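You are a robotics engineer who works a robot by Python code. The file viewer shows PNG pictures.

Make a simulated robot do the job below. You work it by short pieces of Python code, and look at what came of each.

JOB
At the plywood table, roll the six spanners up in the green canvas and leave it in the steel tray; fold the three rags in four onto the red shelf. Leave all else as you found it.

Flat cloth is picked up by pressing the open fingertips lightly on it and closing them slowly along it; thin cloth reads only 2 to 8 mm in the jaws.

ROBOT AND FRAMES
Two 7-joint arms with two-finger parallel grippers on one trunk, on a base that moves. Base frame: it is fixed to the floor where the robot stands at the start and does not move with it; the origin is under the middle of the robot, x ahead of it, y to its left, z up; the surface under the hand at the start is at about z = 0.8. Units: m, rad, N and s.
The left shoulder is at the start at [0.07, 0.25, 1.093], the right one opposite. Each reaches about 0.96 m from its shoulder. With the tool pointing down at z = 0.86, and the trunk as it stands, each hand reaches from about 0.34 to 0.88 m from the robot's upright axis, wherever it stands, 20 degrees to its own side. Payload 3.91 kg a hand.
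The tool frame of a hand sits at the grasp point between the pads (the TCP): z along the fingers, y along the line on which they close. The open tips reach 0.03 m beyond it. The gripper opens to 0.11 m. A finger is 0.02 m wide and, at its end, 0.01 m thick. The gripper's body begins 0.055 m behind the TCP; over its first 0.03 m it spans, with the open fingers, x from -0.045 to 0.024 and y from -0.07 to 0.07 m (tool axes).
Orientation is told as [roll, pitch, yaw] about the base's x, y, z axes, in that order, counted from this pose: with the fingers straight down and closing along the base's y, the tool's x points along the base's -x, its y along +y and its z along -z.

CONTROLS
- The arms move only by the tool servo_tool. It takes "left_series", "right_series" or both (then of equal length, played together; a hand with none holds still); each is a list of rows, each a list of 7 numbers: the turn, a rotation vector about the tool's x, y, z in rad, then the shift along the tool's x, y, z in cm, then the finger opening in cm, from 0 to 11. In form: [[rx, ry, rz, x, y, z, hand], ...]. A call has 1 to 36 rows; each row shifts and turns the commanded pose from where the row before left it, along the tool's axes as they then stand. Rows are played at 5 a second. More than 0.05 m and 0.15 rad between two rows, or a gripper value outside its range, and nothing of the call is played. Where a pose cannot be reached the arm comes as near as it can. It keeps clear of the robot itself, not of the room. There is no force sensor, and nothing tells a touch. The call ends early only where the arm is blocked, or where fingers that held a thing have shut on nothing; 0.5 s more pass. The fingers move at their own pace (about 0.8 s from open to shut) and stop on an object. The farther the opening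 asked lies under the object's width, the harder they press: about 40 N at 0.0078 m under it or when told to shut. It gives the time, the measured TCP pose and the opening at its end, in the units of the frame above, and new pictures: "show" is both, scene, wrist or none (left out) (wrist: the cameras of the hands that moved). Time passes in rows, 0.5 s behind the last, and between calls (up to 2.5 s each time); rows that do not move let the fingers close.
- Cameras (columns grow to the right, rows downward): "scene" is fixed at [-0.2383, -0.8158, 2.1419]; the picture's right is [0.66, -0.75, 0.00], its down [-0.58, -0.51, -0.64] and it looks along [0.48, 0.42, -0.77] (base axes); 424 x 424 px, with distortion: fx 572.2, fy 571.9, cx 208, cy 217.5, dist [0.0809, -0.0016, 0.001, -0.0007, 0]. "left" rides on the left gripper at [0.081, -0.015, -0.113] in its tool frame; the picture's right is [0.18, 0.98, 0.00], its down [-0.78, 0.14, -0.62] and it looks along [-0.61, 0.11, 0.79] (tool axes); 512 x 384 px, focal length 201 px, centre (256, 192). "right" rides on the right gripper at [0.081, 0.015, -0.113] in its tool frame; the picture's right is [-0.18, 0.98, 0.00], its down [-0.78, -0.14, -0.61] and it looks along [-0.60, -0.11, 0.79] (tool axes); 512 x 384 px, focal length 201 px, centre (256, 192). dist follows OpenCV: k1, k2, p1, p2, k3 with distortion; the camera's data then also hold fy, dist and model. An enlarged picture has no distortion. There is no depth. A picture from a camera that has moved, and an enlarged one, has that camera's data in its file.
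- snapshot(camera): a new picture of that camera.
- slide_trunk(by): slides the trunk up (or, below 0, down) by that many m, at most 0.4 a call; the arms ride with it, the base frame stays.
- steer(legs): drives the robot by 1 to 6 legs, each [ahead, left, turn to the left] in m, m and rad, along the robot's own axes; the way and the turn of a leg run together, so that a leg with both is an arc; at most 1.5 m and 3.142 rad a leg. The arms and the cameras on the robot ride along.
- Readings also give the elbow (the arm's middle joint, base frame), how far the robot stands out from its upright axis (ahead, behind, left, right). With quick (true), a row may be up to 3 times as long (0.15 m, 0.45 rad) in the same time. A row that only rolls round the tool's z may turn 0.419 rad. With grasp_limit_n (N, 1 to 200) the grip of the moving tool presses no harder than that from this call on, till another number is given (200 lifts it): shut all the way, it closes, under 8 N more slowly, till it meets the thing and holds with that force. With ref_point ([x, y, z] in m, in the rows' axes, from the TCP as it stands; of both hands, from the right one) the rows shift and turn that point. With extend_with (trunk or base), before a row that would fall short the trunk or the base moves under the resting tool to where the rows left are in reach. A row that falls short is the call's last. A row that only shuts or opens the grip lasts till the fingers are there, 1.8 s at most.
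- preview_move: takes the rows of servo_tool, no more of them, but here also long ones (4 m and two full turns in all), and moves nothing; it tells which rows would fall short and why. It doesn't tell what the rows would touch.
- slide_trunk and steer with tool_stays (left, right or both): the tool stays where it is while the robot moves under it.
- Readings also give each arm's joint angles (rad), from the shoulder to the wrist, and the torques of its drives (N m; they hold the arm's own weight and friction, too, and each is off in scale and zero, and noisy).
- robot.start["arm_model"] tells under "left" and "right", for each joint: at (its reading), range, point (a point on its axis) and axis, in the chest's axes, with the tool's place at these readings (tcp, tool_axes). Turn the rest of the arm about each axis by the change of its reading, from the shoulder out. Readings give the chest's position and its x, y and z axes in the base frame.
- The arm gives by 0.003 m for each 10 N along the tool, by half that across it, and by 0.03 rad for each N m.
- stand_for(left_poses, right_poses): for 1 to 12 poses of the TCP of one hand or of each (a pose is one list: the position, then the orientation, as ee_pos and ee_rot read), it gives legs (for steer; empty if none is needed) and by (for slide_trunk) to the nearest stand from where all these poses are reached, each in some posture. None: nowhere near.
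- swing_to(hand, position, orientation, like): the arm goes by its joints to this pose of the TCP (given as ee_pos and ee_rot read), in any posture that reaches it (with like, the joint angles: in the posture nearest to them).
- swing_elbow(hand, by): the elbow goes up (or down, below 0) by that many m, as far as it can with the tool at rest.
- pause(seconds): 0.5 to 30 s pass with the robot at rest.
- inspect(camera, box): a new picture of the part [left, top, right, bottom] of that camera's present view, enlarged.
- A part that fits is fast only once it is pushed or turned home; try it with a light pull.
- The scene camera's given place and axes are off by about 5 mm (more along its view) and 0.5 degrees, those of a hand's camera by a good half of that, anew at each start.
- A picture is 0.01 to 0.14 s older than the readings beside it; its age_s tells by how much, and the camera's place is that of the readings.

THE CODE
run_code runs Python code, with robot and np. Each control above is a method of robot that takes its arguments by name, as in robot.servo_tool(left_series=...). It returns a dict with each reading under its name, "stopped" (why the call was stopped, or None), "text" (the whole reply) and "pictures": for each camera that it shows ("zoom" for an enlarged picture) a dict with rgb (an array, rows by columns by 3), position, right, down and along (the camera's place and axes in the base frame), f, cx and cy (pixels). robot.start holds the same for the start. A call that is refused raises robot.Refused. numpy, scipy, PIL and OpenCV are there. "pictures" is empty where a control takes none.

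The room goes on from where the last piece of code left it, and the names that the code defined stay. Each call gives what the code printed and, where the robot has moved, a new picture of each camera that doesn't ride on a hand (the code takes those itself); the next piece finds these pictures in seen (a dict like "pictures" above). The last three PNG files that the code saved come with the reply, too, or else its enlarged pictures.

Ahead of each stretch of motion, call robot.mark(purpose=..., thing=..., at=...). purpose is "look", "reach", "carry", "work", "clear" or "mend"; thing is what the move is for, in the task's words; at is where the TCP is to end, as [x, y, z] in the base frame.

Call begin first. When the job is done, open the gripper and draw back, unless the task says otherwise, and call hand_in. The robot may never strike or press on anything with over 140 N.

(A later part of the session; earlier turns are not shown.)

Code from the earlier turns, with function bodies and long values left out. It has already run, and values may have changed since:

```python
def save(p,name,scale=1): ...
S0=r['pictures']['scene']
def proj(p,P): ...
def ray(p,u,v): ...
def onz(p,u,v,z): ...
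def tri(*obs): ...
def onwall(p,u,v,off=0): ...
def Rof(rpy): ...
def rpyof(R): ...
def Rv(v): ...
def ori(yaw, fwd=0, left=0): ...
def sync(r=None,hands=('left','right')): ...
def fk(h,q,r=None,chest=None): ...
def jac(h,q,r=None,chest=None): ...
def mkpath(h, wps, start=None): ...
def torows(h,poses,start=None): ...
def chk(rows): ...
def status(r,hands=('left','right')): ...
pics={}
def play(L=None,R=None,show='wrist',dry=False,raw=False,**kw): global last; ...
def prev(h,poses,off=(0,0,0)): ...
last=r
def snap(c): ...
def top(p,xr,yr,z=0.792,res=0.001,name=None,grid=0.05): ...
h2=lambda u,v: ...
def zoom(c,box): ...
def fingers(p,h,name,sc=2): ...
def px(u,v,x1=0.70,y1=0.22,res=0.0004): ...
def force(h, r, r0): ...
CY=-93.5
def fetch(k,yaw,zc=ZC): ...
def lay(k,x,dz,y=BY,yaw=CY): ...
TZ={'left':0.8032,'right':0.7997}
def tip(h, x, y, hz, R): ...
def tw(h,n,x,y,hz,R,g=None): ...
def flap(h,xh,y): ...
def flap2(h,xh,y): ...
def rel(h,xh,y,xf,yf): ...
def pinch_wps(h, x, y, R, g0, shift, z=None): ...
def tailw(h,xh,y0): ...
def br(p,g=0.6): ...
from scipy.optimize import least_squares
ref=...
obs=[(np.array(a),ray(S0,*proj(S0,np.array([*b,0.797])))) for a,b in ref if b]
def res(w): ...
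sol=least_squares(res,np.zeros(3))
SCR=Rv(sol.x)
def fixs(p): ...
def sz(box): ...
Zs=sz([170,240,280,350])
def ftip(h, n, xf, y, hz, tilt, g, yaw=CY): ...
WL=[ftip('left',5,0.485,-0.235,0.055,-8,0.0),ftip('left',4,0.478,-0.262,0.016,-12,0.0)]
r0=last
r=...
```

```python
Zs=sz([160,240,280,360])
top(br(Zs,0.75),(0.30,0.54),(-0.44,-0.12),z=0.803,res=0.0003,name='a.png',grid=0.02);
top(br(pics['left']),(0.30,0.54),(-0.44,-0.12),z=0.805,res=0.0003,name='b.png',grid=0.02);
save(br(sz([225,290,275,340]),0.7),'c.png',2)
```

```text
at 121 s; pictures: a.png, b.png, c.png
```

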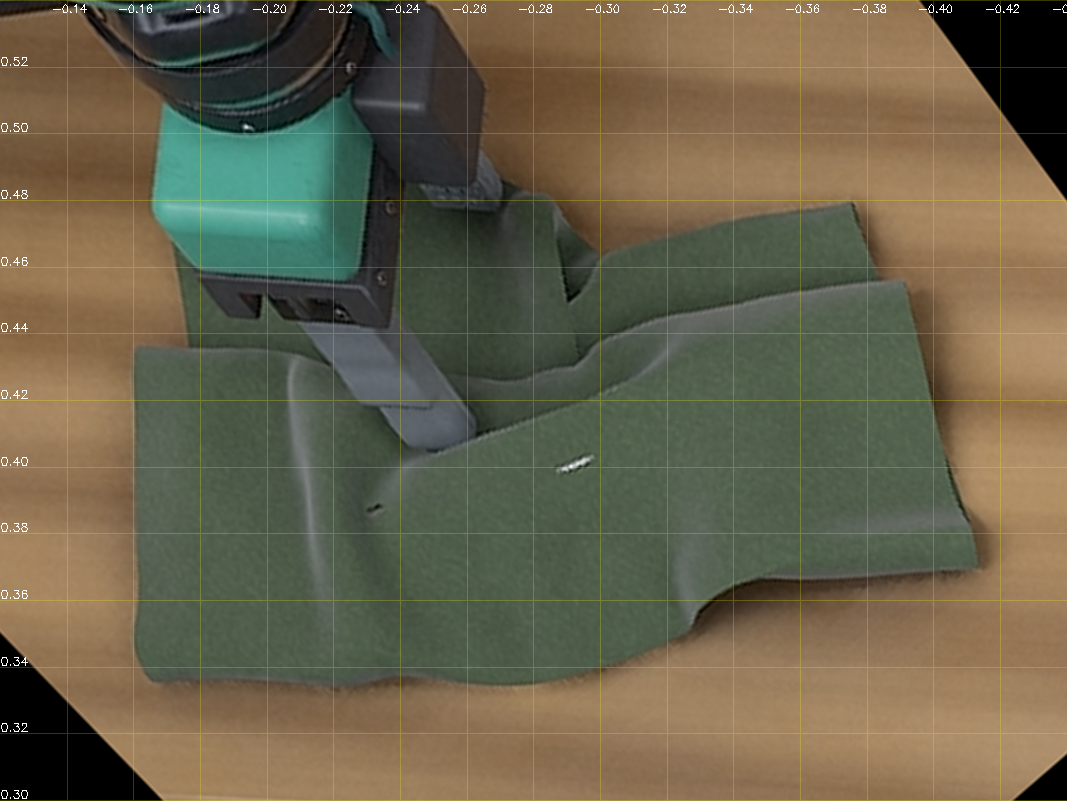

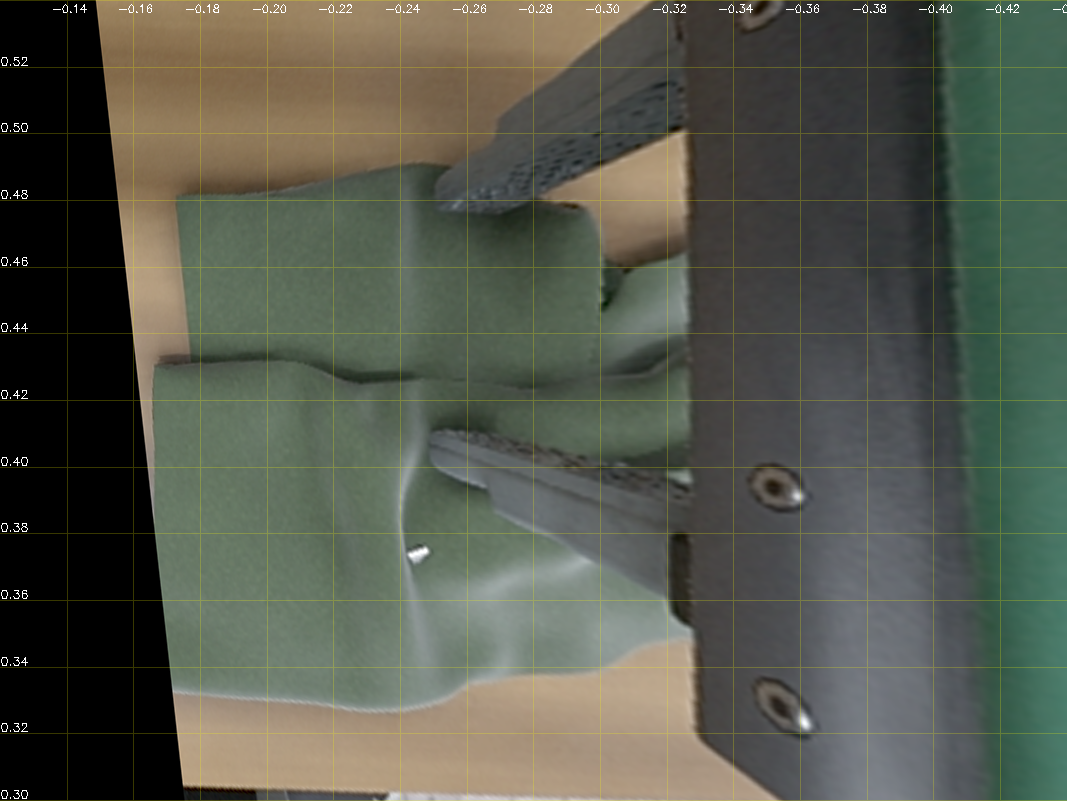

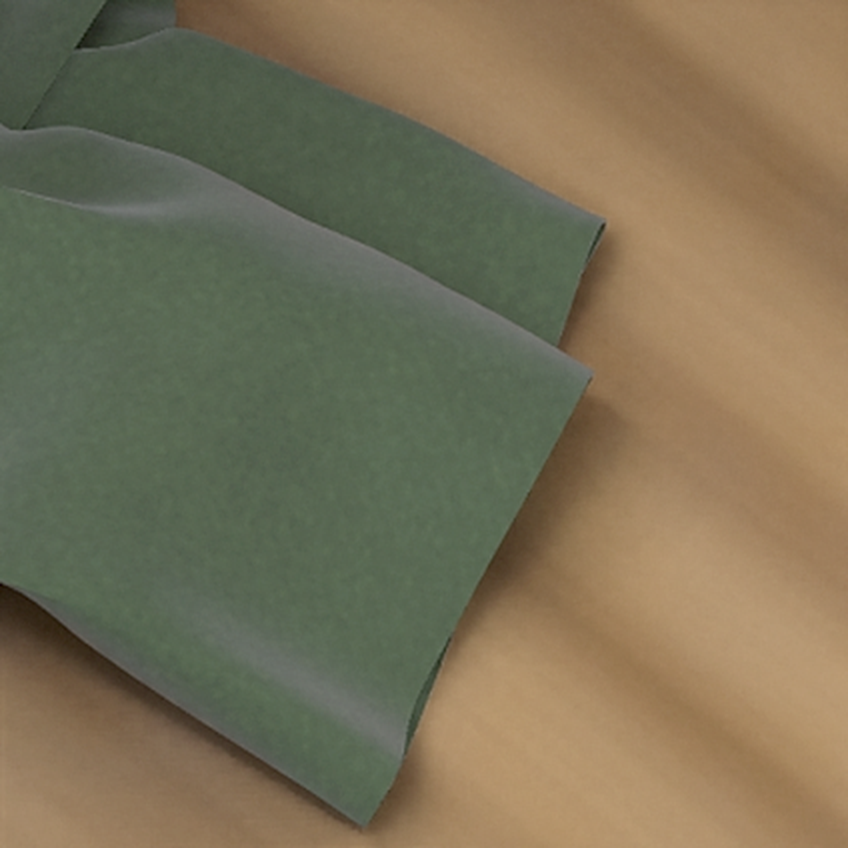

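```python
RA=ori(-180,-35)
WL=[ftip('left',2,0.476,-0.255,0.035,-5,0.06),tw('left',6,0.47,-0.19,0.06,ori(-138,-20),0.04),tw('left',6,0.466,-0.19,0.025,RA,0.03)]
WR=[tw('right',8,0.45,-0.42,0.08,ori(-145,-20),0.03),tw('right',6,0.459,-0.36,0.025,RA,0.03)]
r=play(L=WL,R=WR,dry=True)
```

```text
14 {'left_series': (np.float64(0.136), np.float64(2.19)), 'right_series': (np.float64(0.12), np.float64(2.75))}
every row is in reach
at 121 s; pictures: scene
```

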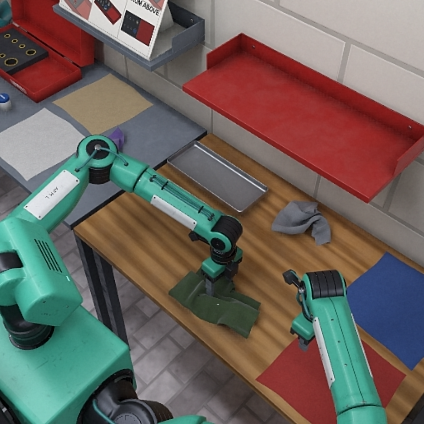

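```python
robot.mark(purpose='mend',thing='corners of the green canvas, to wind the slack roll anew',at=list(WL[-1][1]))
r=play(L=WL,R=WR)
top(br(pics['left']),(0.36,0.54),(-0.32,-0.12),z=0.806,res=0.00025,name='a.png',grid=0.02);
top(br(pics['right']),(0.36,0.54),(-0.44,-0.24),z=0.803,res=0.00025,name='b.png',grid=0.02);
save(br(pics['right']),'c.png',2)
```

```text
left pos [0.4829, -0.1899, 0.8515] err mm [-0.3  0.1 -1.3] rot err [ 0.     0.005 -0.002] gap 0.03 elbow [0.355, 0.0948, 1.06] q [1.487, 0.213, -1.66, 1.147, 2.035, -1.799, -2.176]
right pos [0.4765, -0.3604, 0.8491] err mm [ 0.3 -0.4 -0.2] rot err [ 0.003  0.    -0.001] gap 0.0317 elbow [0.335, -0.605, 1.1402] q [1.716, 0.389, -2.058, 1.312, -0.876, 1.621, 0.766]
at 125 s; pictures: scene, a.png, b.png, c.png
```

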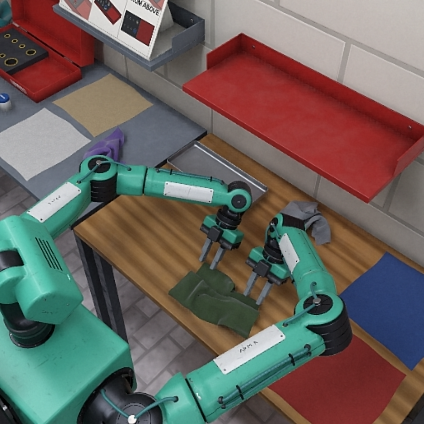

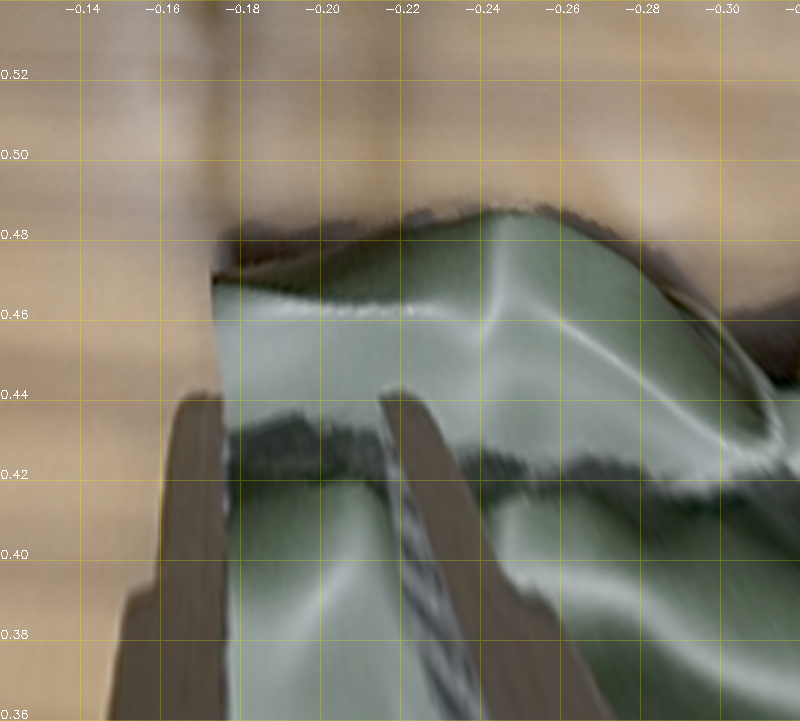

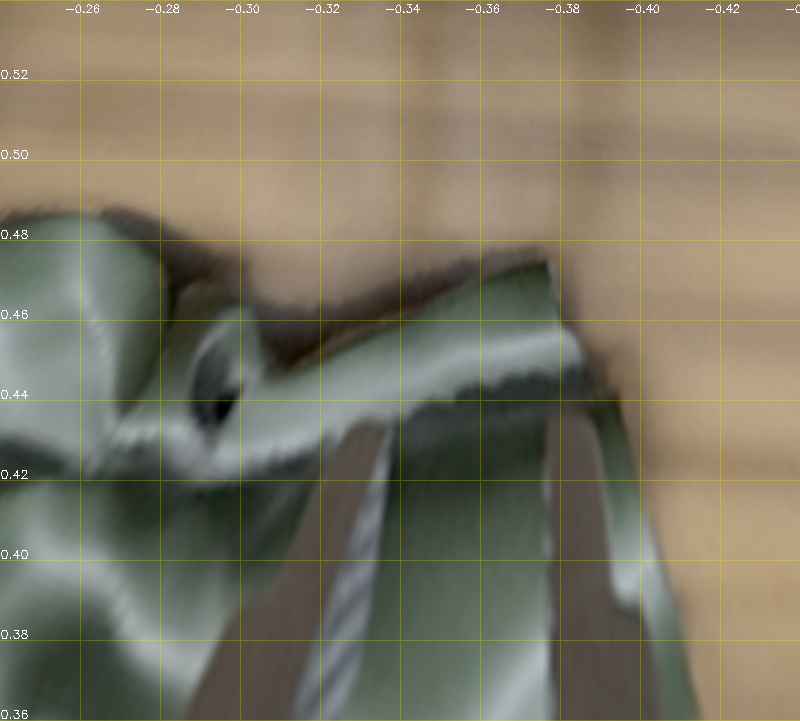

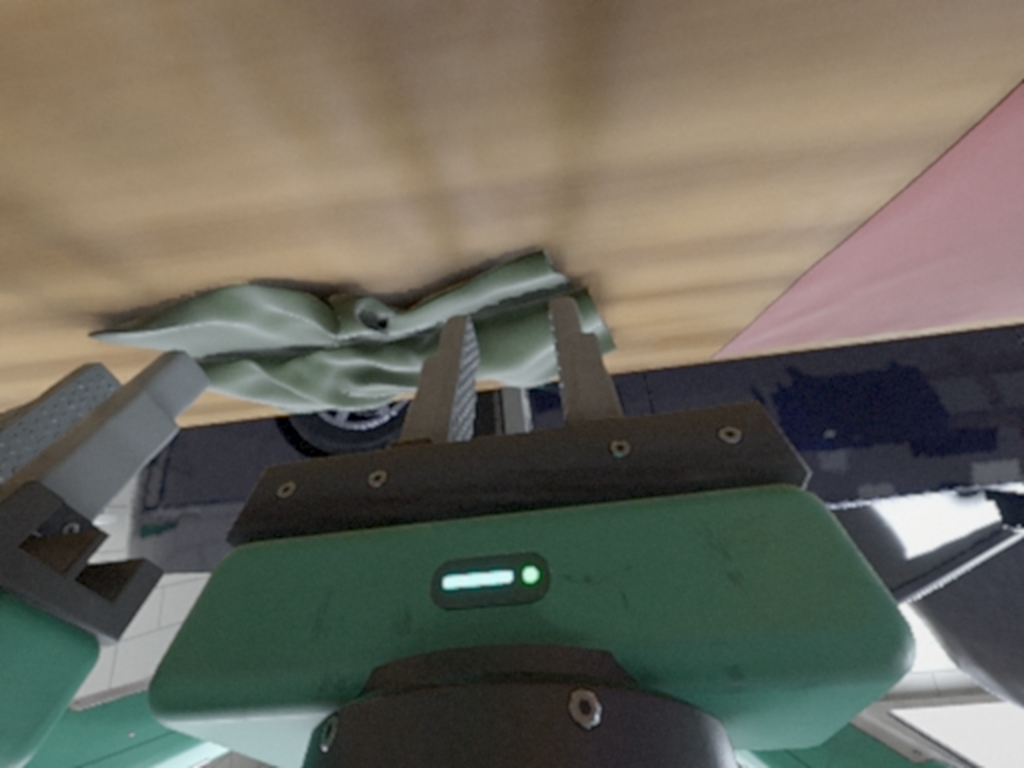

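```python
r0=last
r=play(L=[tw('left',3,0.462,-0.194,0.003,RA,0.03)],R=[tw('right',3,0.453,-0.356,0.003,RA,0.03)],show=None)
print(force('left',r,r0),force('right',r,r0))
def closew(): return [(4,None,None,0.012),(2,None,None,0.0),(1,None,None,None)]
r=play(L=closew(),R=closew(),grasp_limit_n=45)
save(br(zoom('left',[160,80,360,230])),'a.png',2);save(br(zoom('right',[160,80,360,230])),'b.png',2)
```

```text
left pos [0.4797, -0.1929, 0.835] err mm [0.5 1.1 4.2] rot err [0.002 0.003 0.002] gap 0.03 elbow [0.3549, 0.0912, 1.049] q [1.457, 0.202, -1.663, 1.134, 2.014, -1.784, -2.182]
right pos [0.4708, -0.3568, 0.8307] err mm [ 0.6 -0.8  3.4] rot err [-0.002  0.002  0.002] gap 0.029 elbow [0.3369, -0.6019, 1.1291] q [1.686, 0.38, -2.063, 1.311, -0.89, 1.597, 0.768]
[  0.2  -2.5 -12.6] [ 0.9  2.9 -6.4]
left pos [0.4797, -0.194, 0.8348] err mm [0.5 0.  4. ] rot err [ 0.002 -0.002  0.002] gap 0.0071 elbow [0.3549, 0.0912, 1.049] q [1.459, 0.202, -1.662, 1.138, 2.011, -1.78, -2.178]
right pos [0.4703, -0.3568, 0.8308] err mm [ 0.1 -0.8  3.5] rot err [-0.002  0.003  0.002] gap 0.0021 elbow [0.3369, -0.6019, 1.1291] q [1.686, 0.38, -2.063, 1.312, -0.89, 1.599, 0.77]
at 133 s; pictures: scene, a.png, b.png
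```

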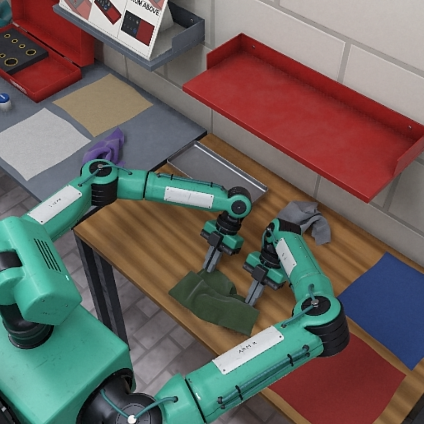

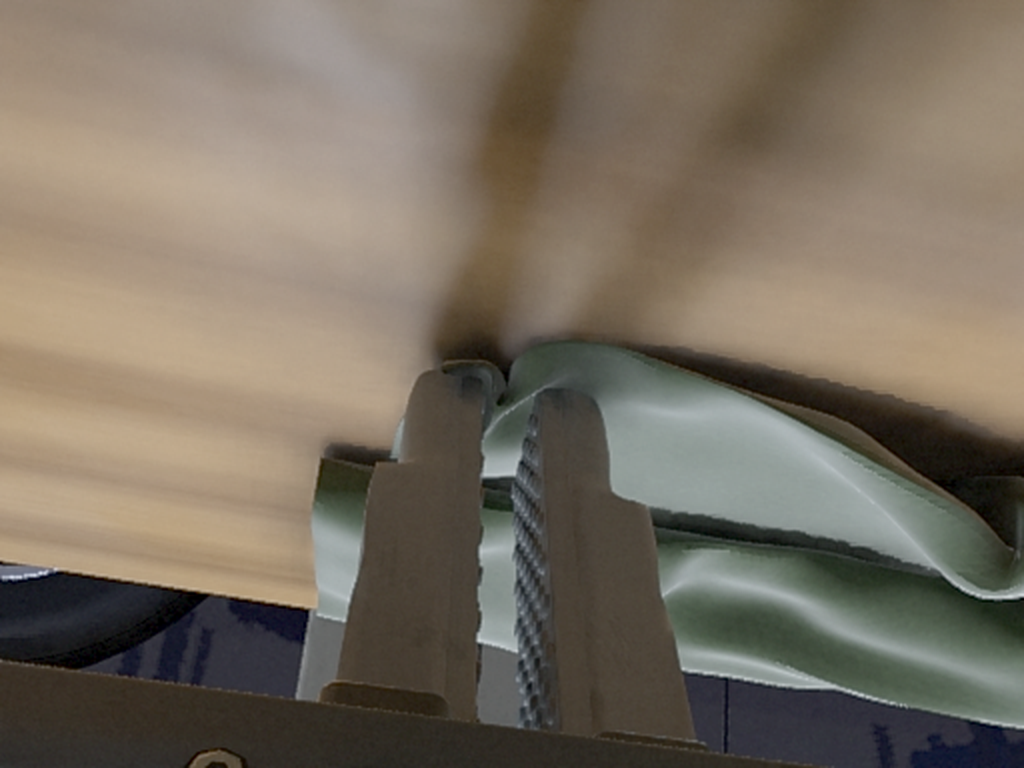

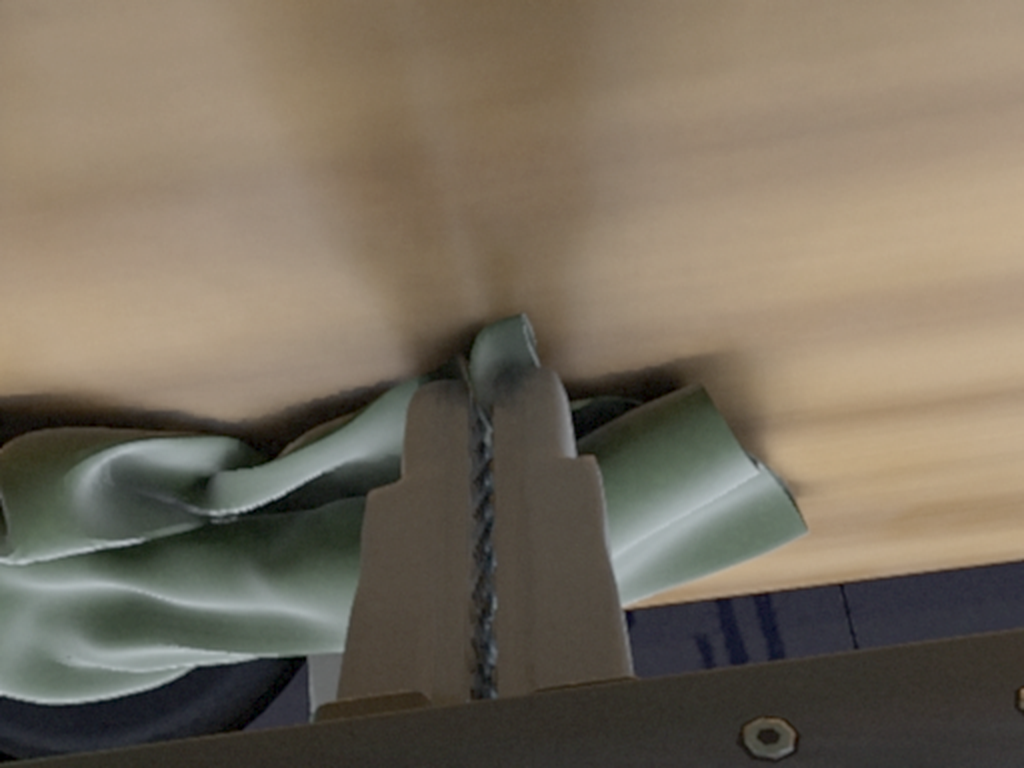

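```python
r=play(L=[tw('left',2,0.462,-0.194,0.006,RA,0.0),(1,None,None,0.0)],R=[tw('right',2,0.453,-0.356,0.006,RA,0.0),(1,None,None,0.0)],grasp_limit_n=200,show=None)
assert 0.0008<r['left_finger_gap']<0.005
WL=[tw('left',2,0.475,-0.192,0.012,RA),tw('left',5,0.545,-0.183,0.016,ori(-180,-30))]
WR=[tw('right',2,0.467,-0.358,0.012,RA),tw('right',5,0.535,-0.372,0.016,ori(-180,-30))]
r=play(L=WL,R=WR,dry=True)
assert 'every row' in r['text']
r=play(L=WL,R=WR)
save(br(pics['left']),'a.png',2);save(br(sz([160,210,300,350]),0.75),'c.png',2.4)
```

```text
left pos [0.4795, -0.1938, 0.8351] err mm [0.3 0.2 1.3] rot err [ 0.003 -0.002  0.001] gap 0.0065 elbow [0.355, 0.093, 1.049] q [1.459, 0.206, -1.66, 1.147, 2.009, -1.78, -2.173]
right pos [0.4705, -0.3564, 0.831] err mm [ 0.3 -0.4  0.7] rot err [ 0.     0.002 -0.   ] gap 0.0021 elbow [0.3369, -0.6029, 1.1289] q [1.688, 0.382, -2.061, 1.318, -0.89, 1.595, 0.773]
Traceback (most recent call last):
  File "code45", line 3, in <module>
    assert 0.0008<r['left_finger_gap']<0.005
           ^^^^^^^^^^^^^^^^^^^^^^^^^^^^^^^^^
AssertionError
at 134 s; pictures: scene
```

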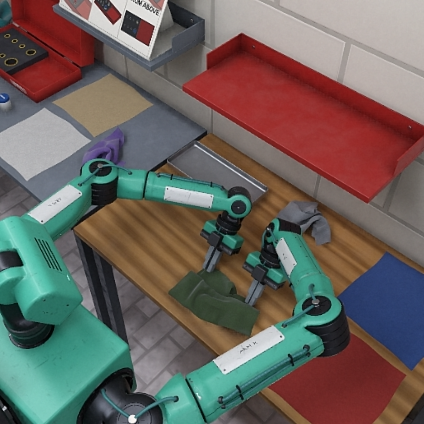

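```python
WL=[tw('left',2,0.475,-0.192,0.013,RA),tw('left',5,0.545,-0.183,0.016,ori(-180,-30))]
WR=[tw('right',2,0.467,-0.358,0.013,RA),tw('right',5,0.535,-0.372,0.016,ori(-180,-30))]
r=play(L=WL,R=WR,dry=True)
assert 'every row' in r['text']
r=play(L=WL,R=WR)
save(br(pics['left']),'a.png',2);save(br(sz([160,210,300,350]),0.75),'c.png',2.4)
```

```text
7 {'left_series': (np.float64(0.017), np.float64(1.78)), 'right_series': (np.float64(0.017), np.float64(1.71))}
every row is in reach
left pos [0.5603, -0.183, 0.8452] err mm [0.3 0.  0. ] rot err [ 0.004 -0.002 -0.002] gap 0.0019 elbow [0.361, 0.0433, 1.062] q [1.496, 0.082, -1.674, 0.798, 1.932, -1.833, -2.402]
right pos [0.55, -0.3732, 0.8426] err mm [ 0.  -1.2  0.9] rot err [-0.    -0.006 -0.002] gap 0.0021 elbow [0.3469, -0.5709, 1.124] q [1.67, 0.3, -2.046, 1.031, -0.942, 1.663, 0.618]
at 136 s; pictures: scene, a.png, c.png
```

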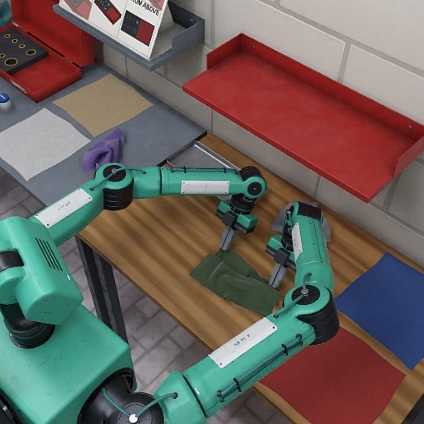

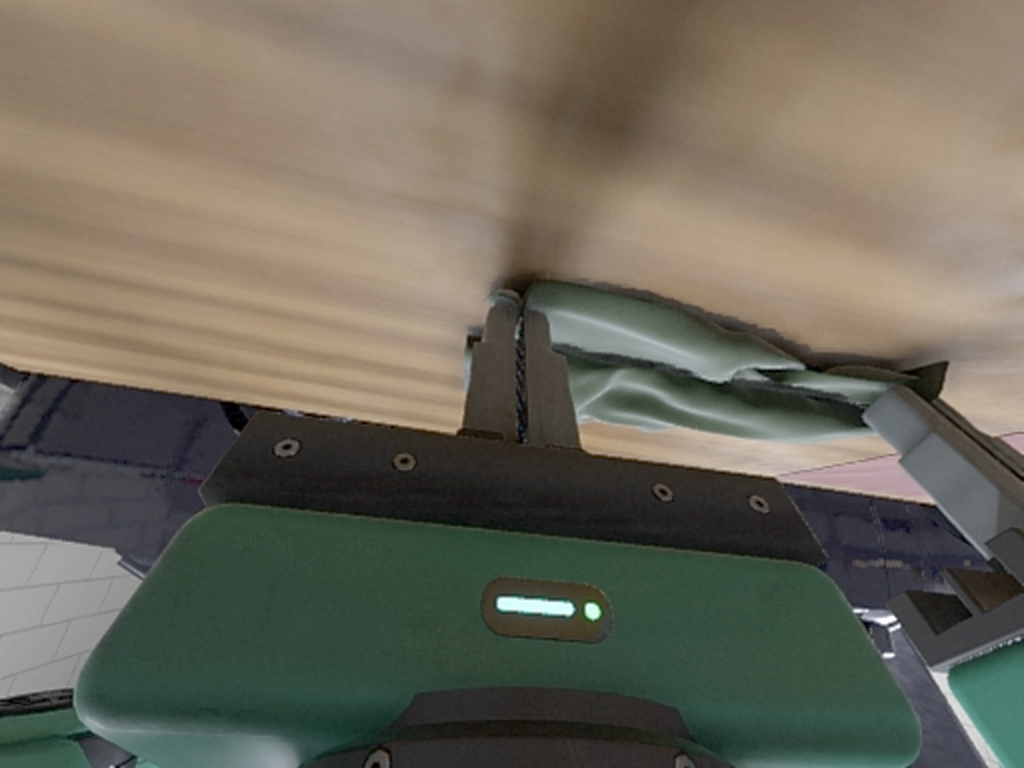

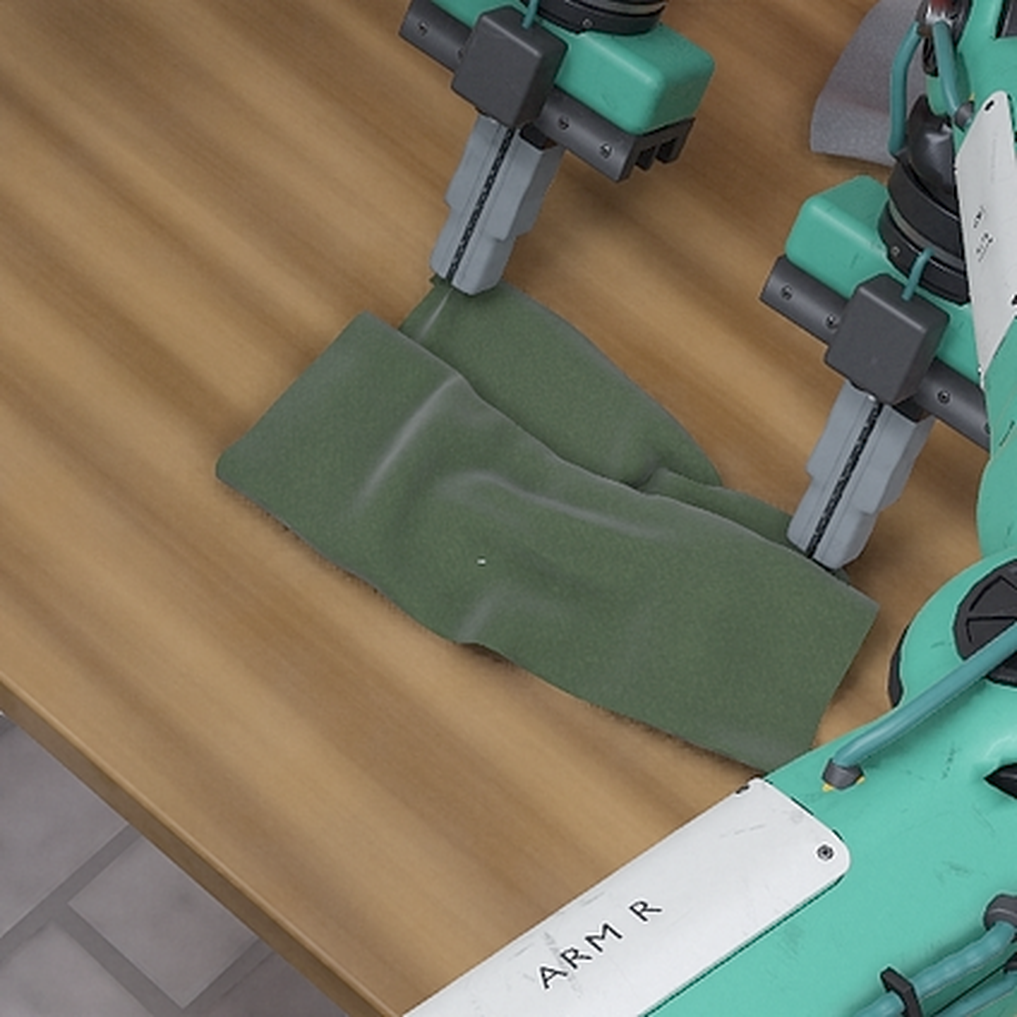

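```python
WL=[tw('left',3,0.535,-0.183,0.06,ori(-180,-22)),tw('left',5,0.515,-0.182,0.135,ori(-180,-10))]
WR=[tw('right',3,0.525,-0.372,0.06,ori(-180,-22)),tw('right',5,0.505,-0.372,0.135,ori(-180,-10))]
r=play(L=WL,R=WR,dry=True)
assert 'every row' in r['text']
r=play(L=WL,R=WR)
save(br(pics['left']),'a.png',2);save(br(pics['right']),'b.png',2);save(br(sz([160,200,300,340]),0.75),'c.png',2.4)
```

```text
8 {'left_series': (np.float64(0.047), np.float64(1.63)), 'right_series': (np.float64(0.047), np.float64(1.63))}
every row is in reach
left pos [0.5195, -0.1821, 0.9681] err mm [-0.7 -0.1  0.4] rot err [0.003 0.003 0.001] gap 0.0019 elbow [0.3462, 0.1279, 1.151] q [1.723, 0.298, -1.635, 1.347, 1.866, -1.672, -2.084]
right pos [0.5082, -0.373, 0.965] err mm [-2.  -1.   0.8] rot err [ 0.002  0.003 -0.002] gap 0.0021 elbow [0.2951, -0.6449, 1.2279] q [1.976, 0.497, -2.025, 1.517, -1.058, 1.464, 0.876]
at 139 s; pictures: scene, a.png, b.png, c.png
```

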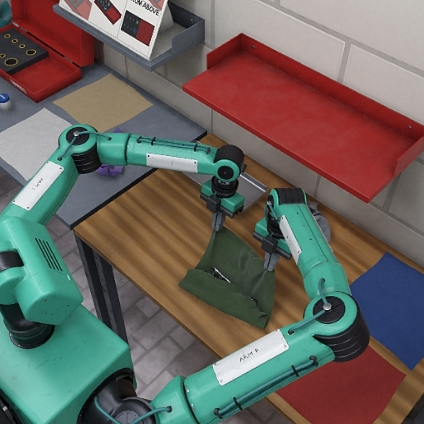

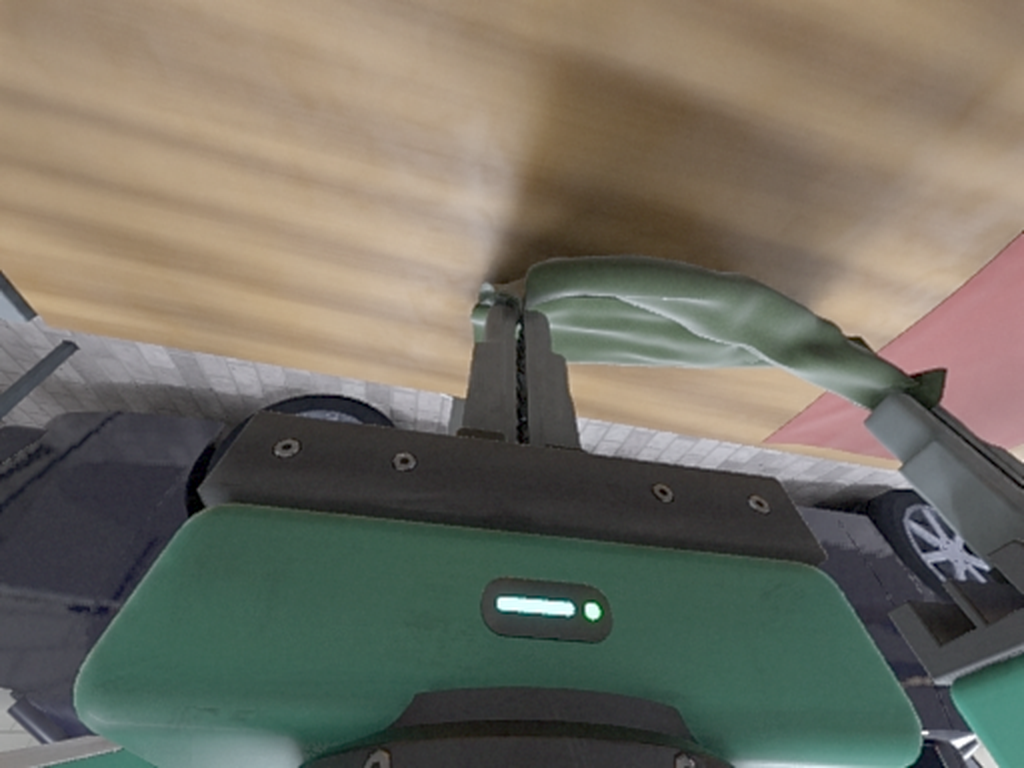

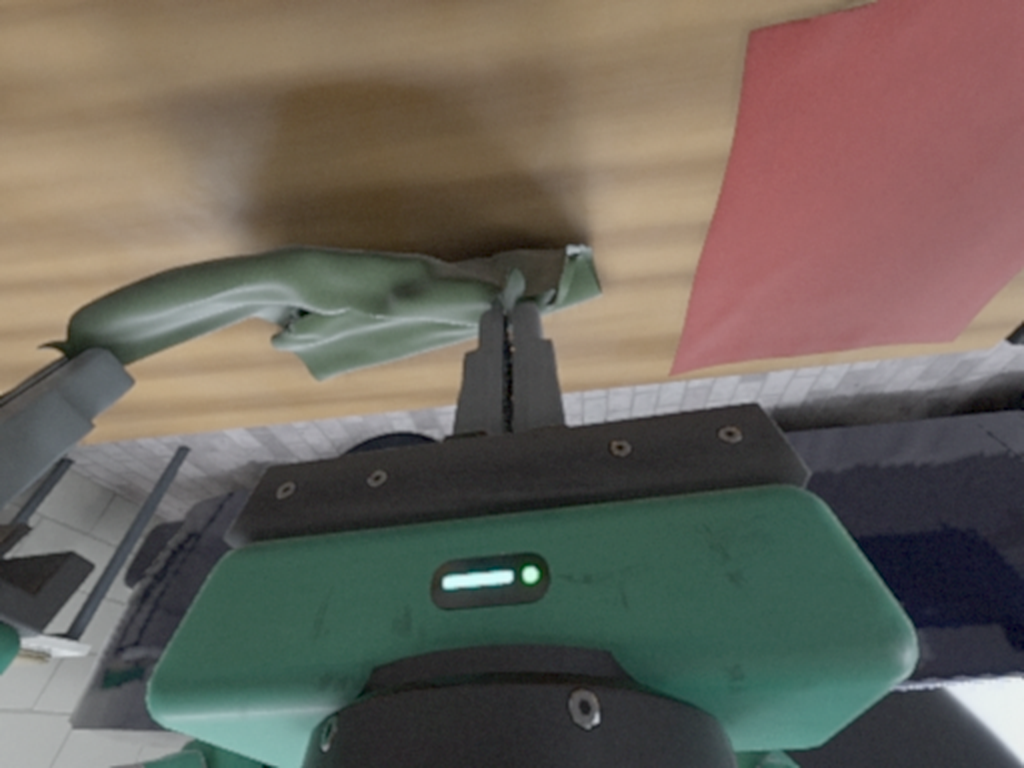

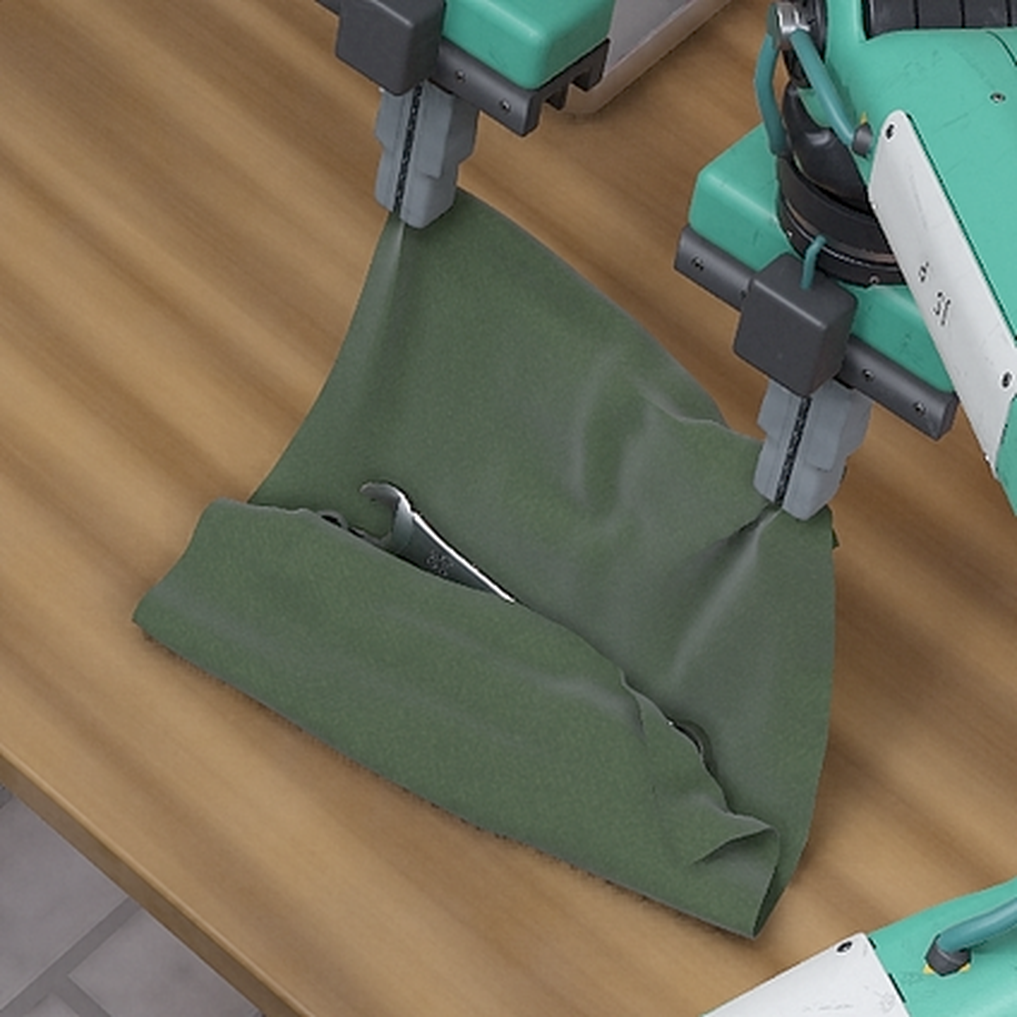

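```python
save(br(sz([175,250,235,310]),0.7),'a.png',2.2);save(br(sz([220,275,280,335]),0.7),'b.png',2.2)
top(br(sz([170,220,285,335]),0.7),(0.36,0.60),(-0.44,-0.12),z=0.818,res=0.0003,name='c.png',grid=0.02);
```

```text
at 139 s; pictures: a.png, b.png, c.png
```

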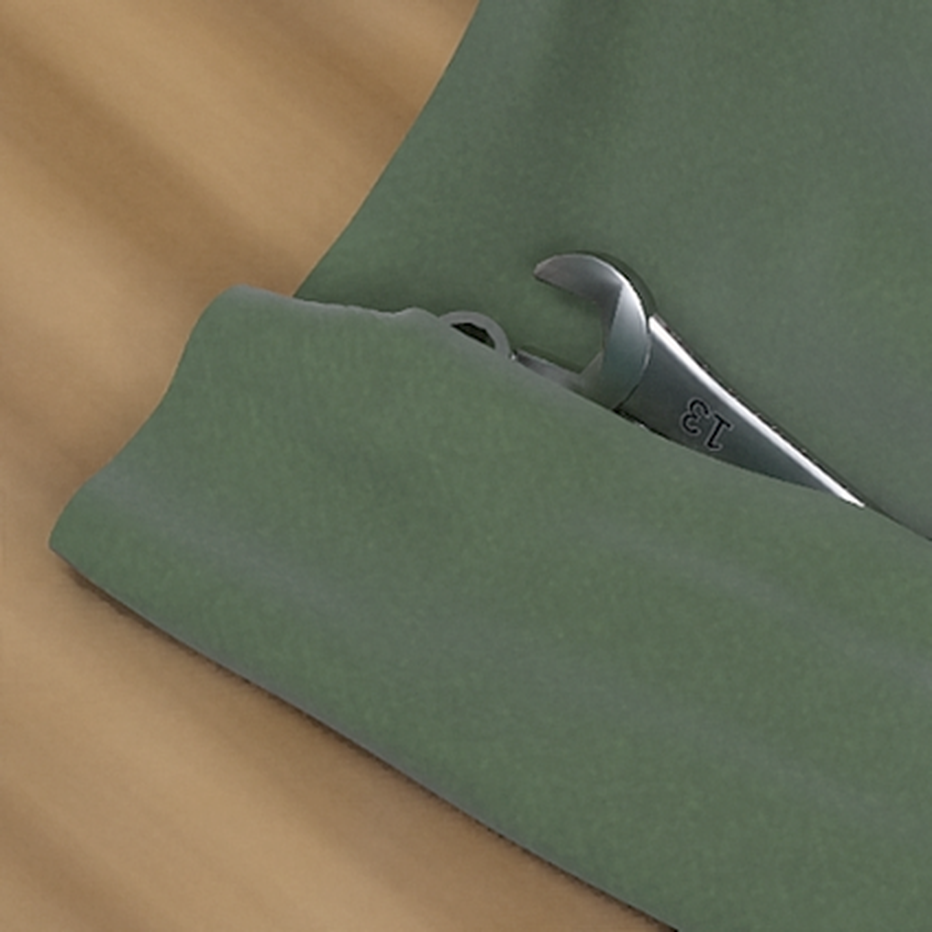

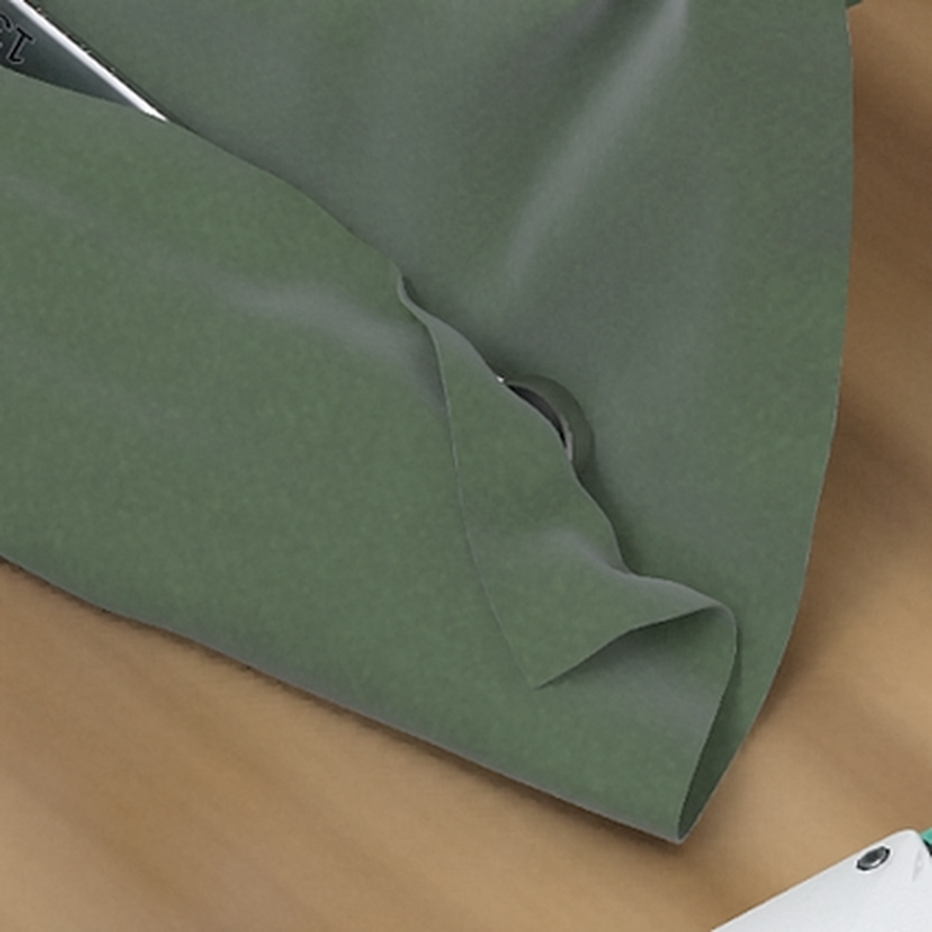

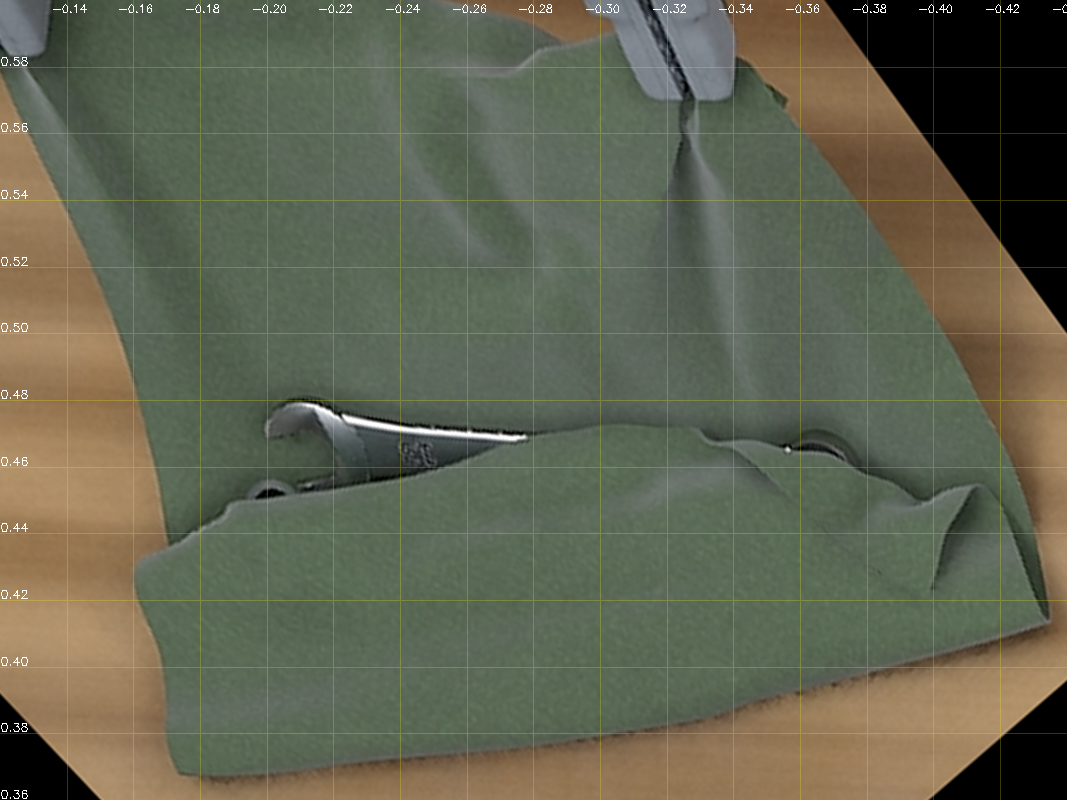

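```python
WL=[tw('left',5,0.485,-0.181,0.178,ori(-180,0))]
WR=[tw('right',5,0.478,-0.371,0.172,ori(-180,0))]
r=play(L=WL,R=WR)
save(br(pics['left']),'a.png',2);save(br(sz([160,200,300,340]),0.75),'b.png',2.4)
top(br(sz([170,220,285,335]),0.7),(0.34,0.58),(-0.44,-0.12),z=0.818,res=0.0003,name='c.png',grid=0.02);
```

```text
left pos [0.4839, -0.1807, 1.0108] err mm [-1.1  0.3 -0.4] rot err [-0.     0.004  0.004] gap 0.0019 elbow [0.3298, 0.1582, 1.1869] q [1.822, 0.375, -1.627, 1.585, 1.803, -1.604, -1.93]
right pos [0.4766, -0.3716, 1.0021] err mm [-1.4 -0.6  0.4] rot err [-0.001  0.    -0.002] gap 0.0021 elbow [0.2649, -0.6711, 1.2591] q [2.096, 0.572, -2.016, 1.733, -1.162, 1.374, 1.021]
at 141 s; pictures: scene, a.png, b.png, c.png
```

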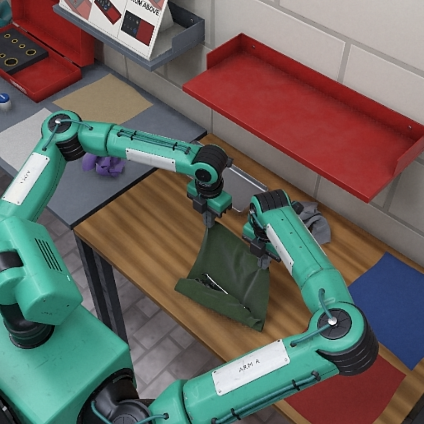

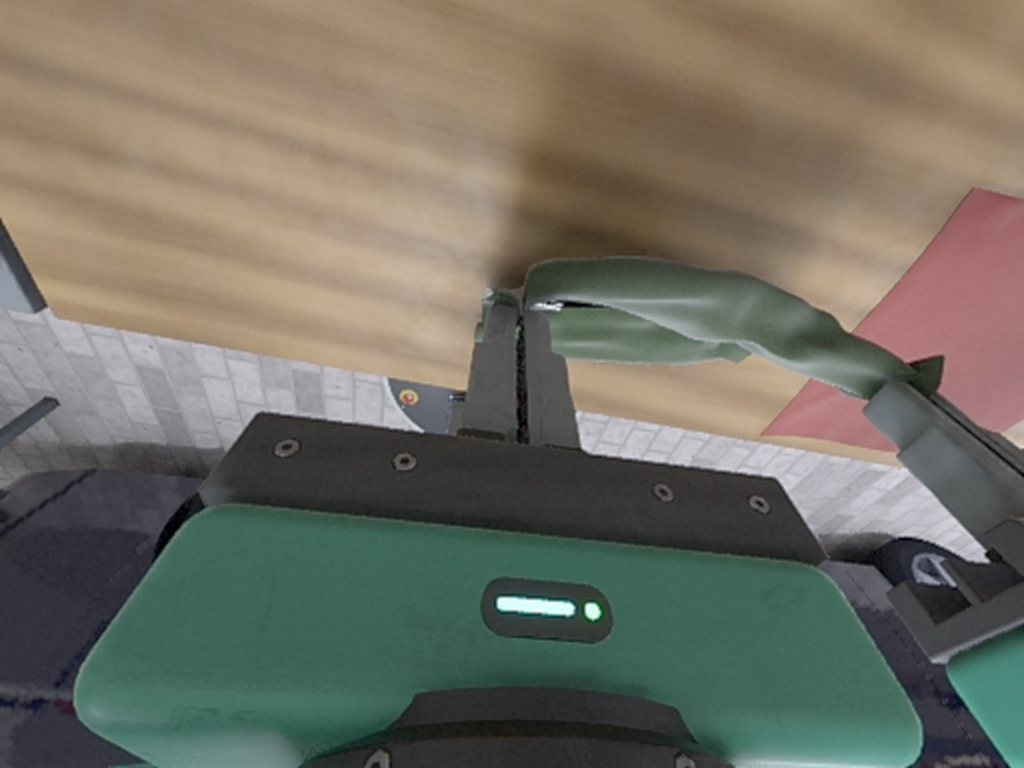

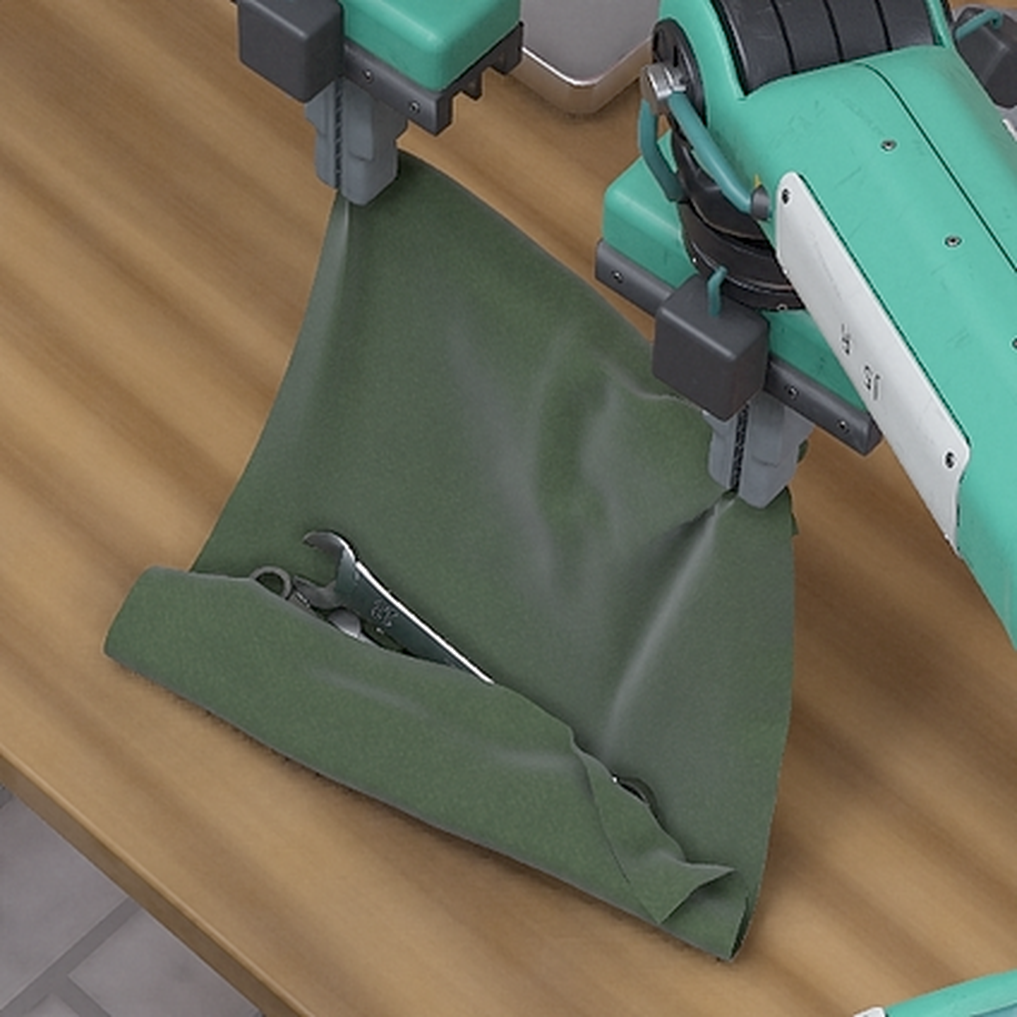

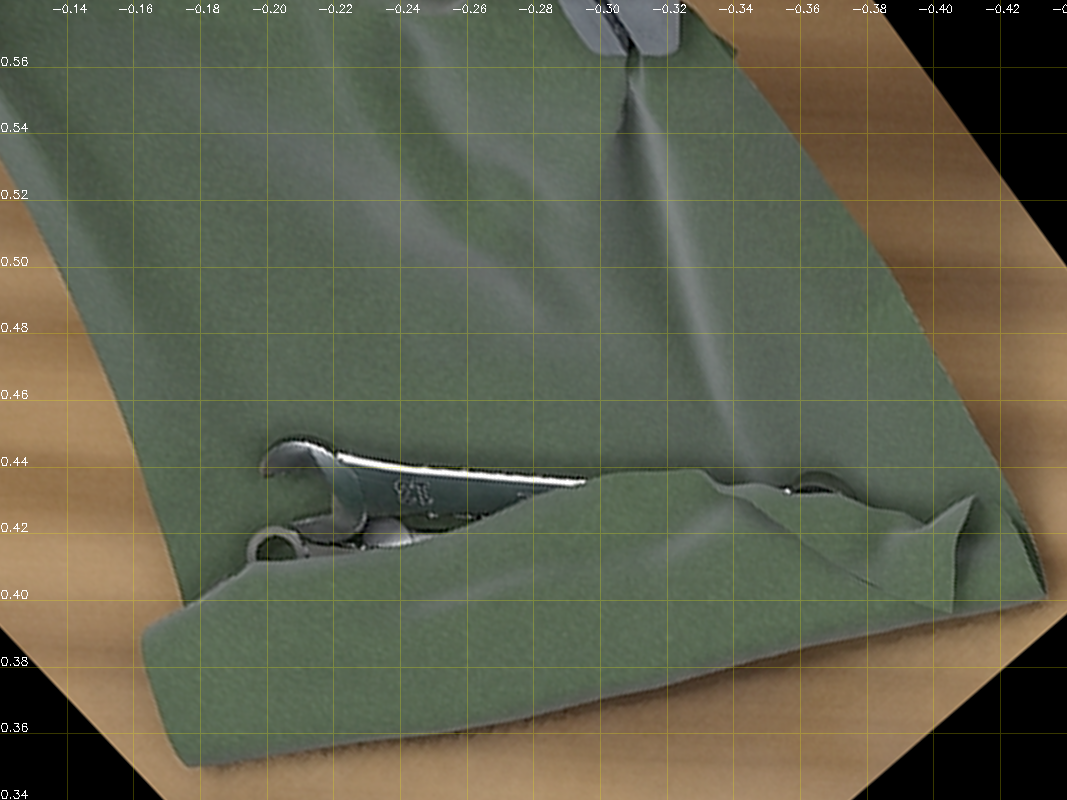

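```python
def seq(h,dx,y,pts): return [tw(h,n,x+dx,y,hz,ori(-180,t)) for n,x,hz,t in pts]
pts=[(3,0.55,0.13,2),(3,0.60,0.06,4),(4,0.675,0.04,6),(3,0.635,0.085,12),(3,0.565,0.165,16),(3,0.48,0.185,22),(3,0.405,0.15,28),(3,0.358,0.07,34),(3,0.348,0.016,38)]
WL=seq('left',0,-0.181,pts);WR=seq('right',-0.005,-0.371,pts)
r=play(L=WL,R=WR,dry=True)
def wrist_clear(P):
    # highest wrist top and camera while under the shelf's front edge
    out=[]
    for p,R,g in P:
        w=p-0.19*R[:,2];c=p+R@np.array([0.09,0,-0.113])
        for q,rad in((w,0.06),(c,0.03),(p-0.1*R[:,2],0.075)):
            dx=max(0.652-q[0],0);dz=max(1.155-q[2],q[2]-1.18,0);out.append(np.hypot(dx,dz)-rad)
    return round(min(out),3)
print(wrist_clear(mkpath('left',WL)),wrist_clear(mkpath('right',WR)))
```

```text
28 {'left_series': (np.float64(0.035), np.float64(4.03)), 'right_series': (np.float64(0.035), np.float64(4.03))}
every row is in reach
0.017 0.023
at 141 s; pictures: scene
```

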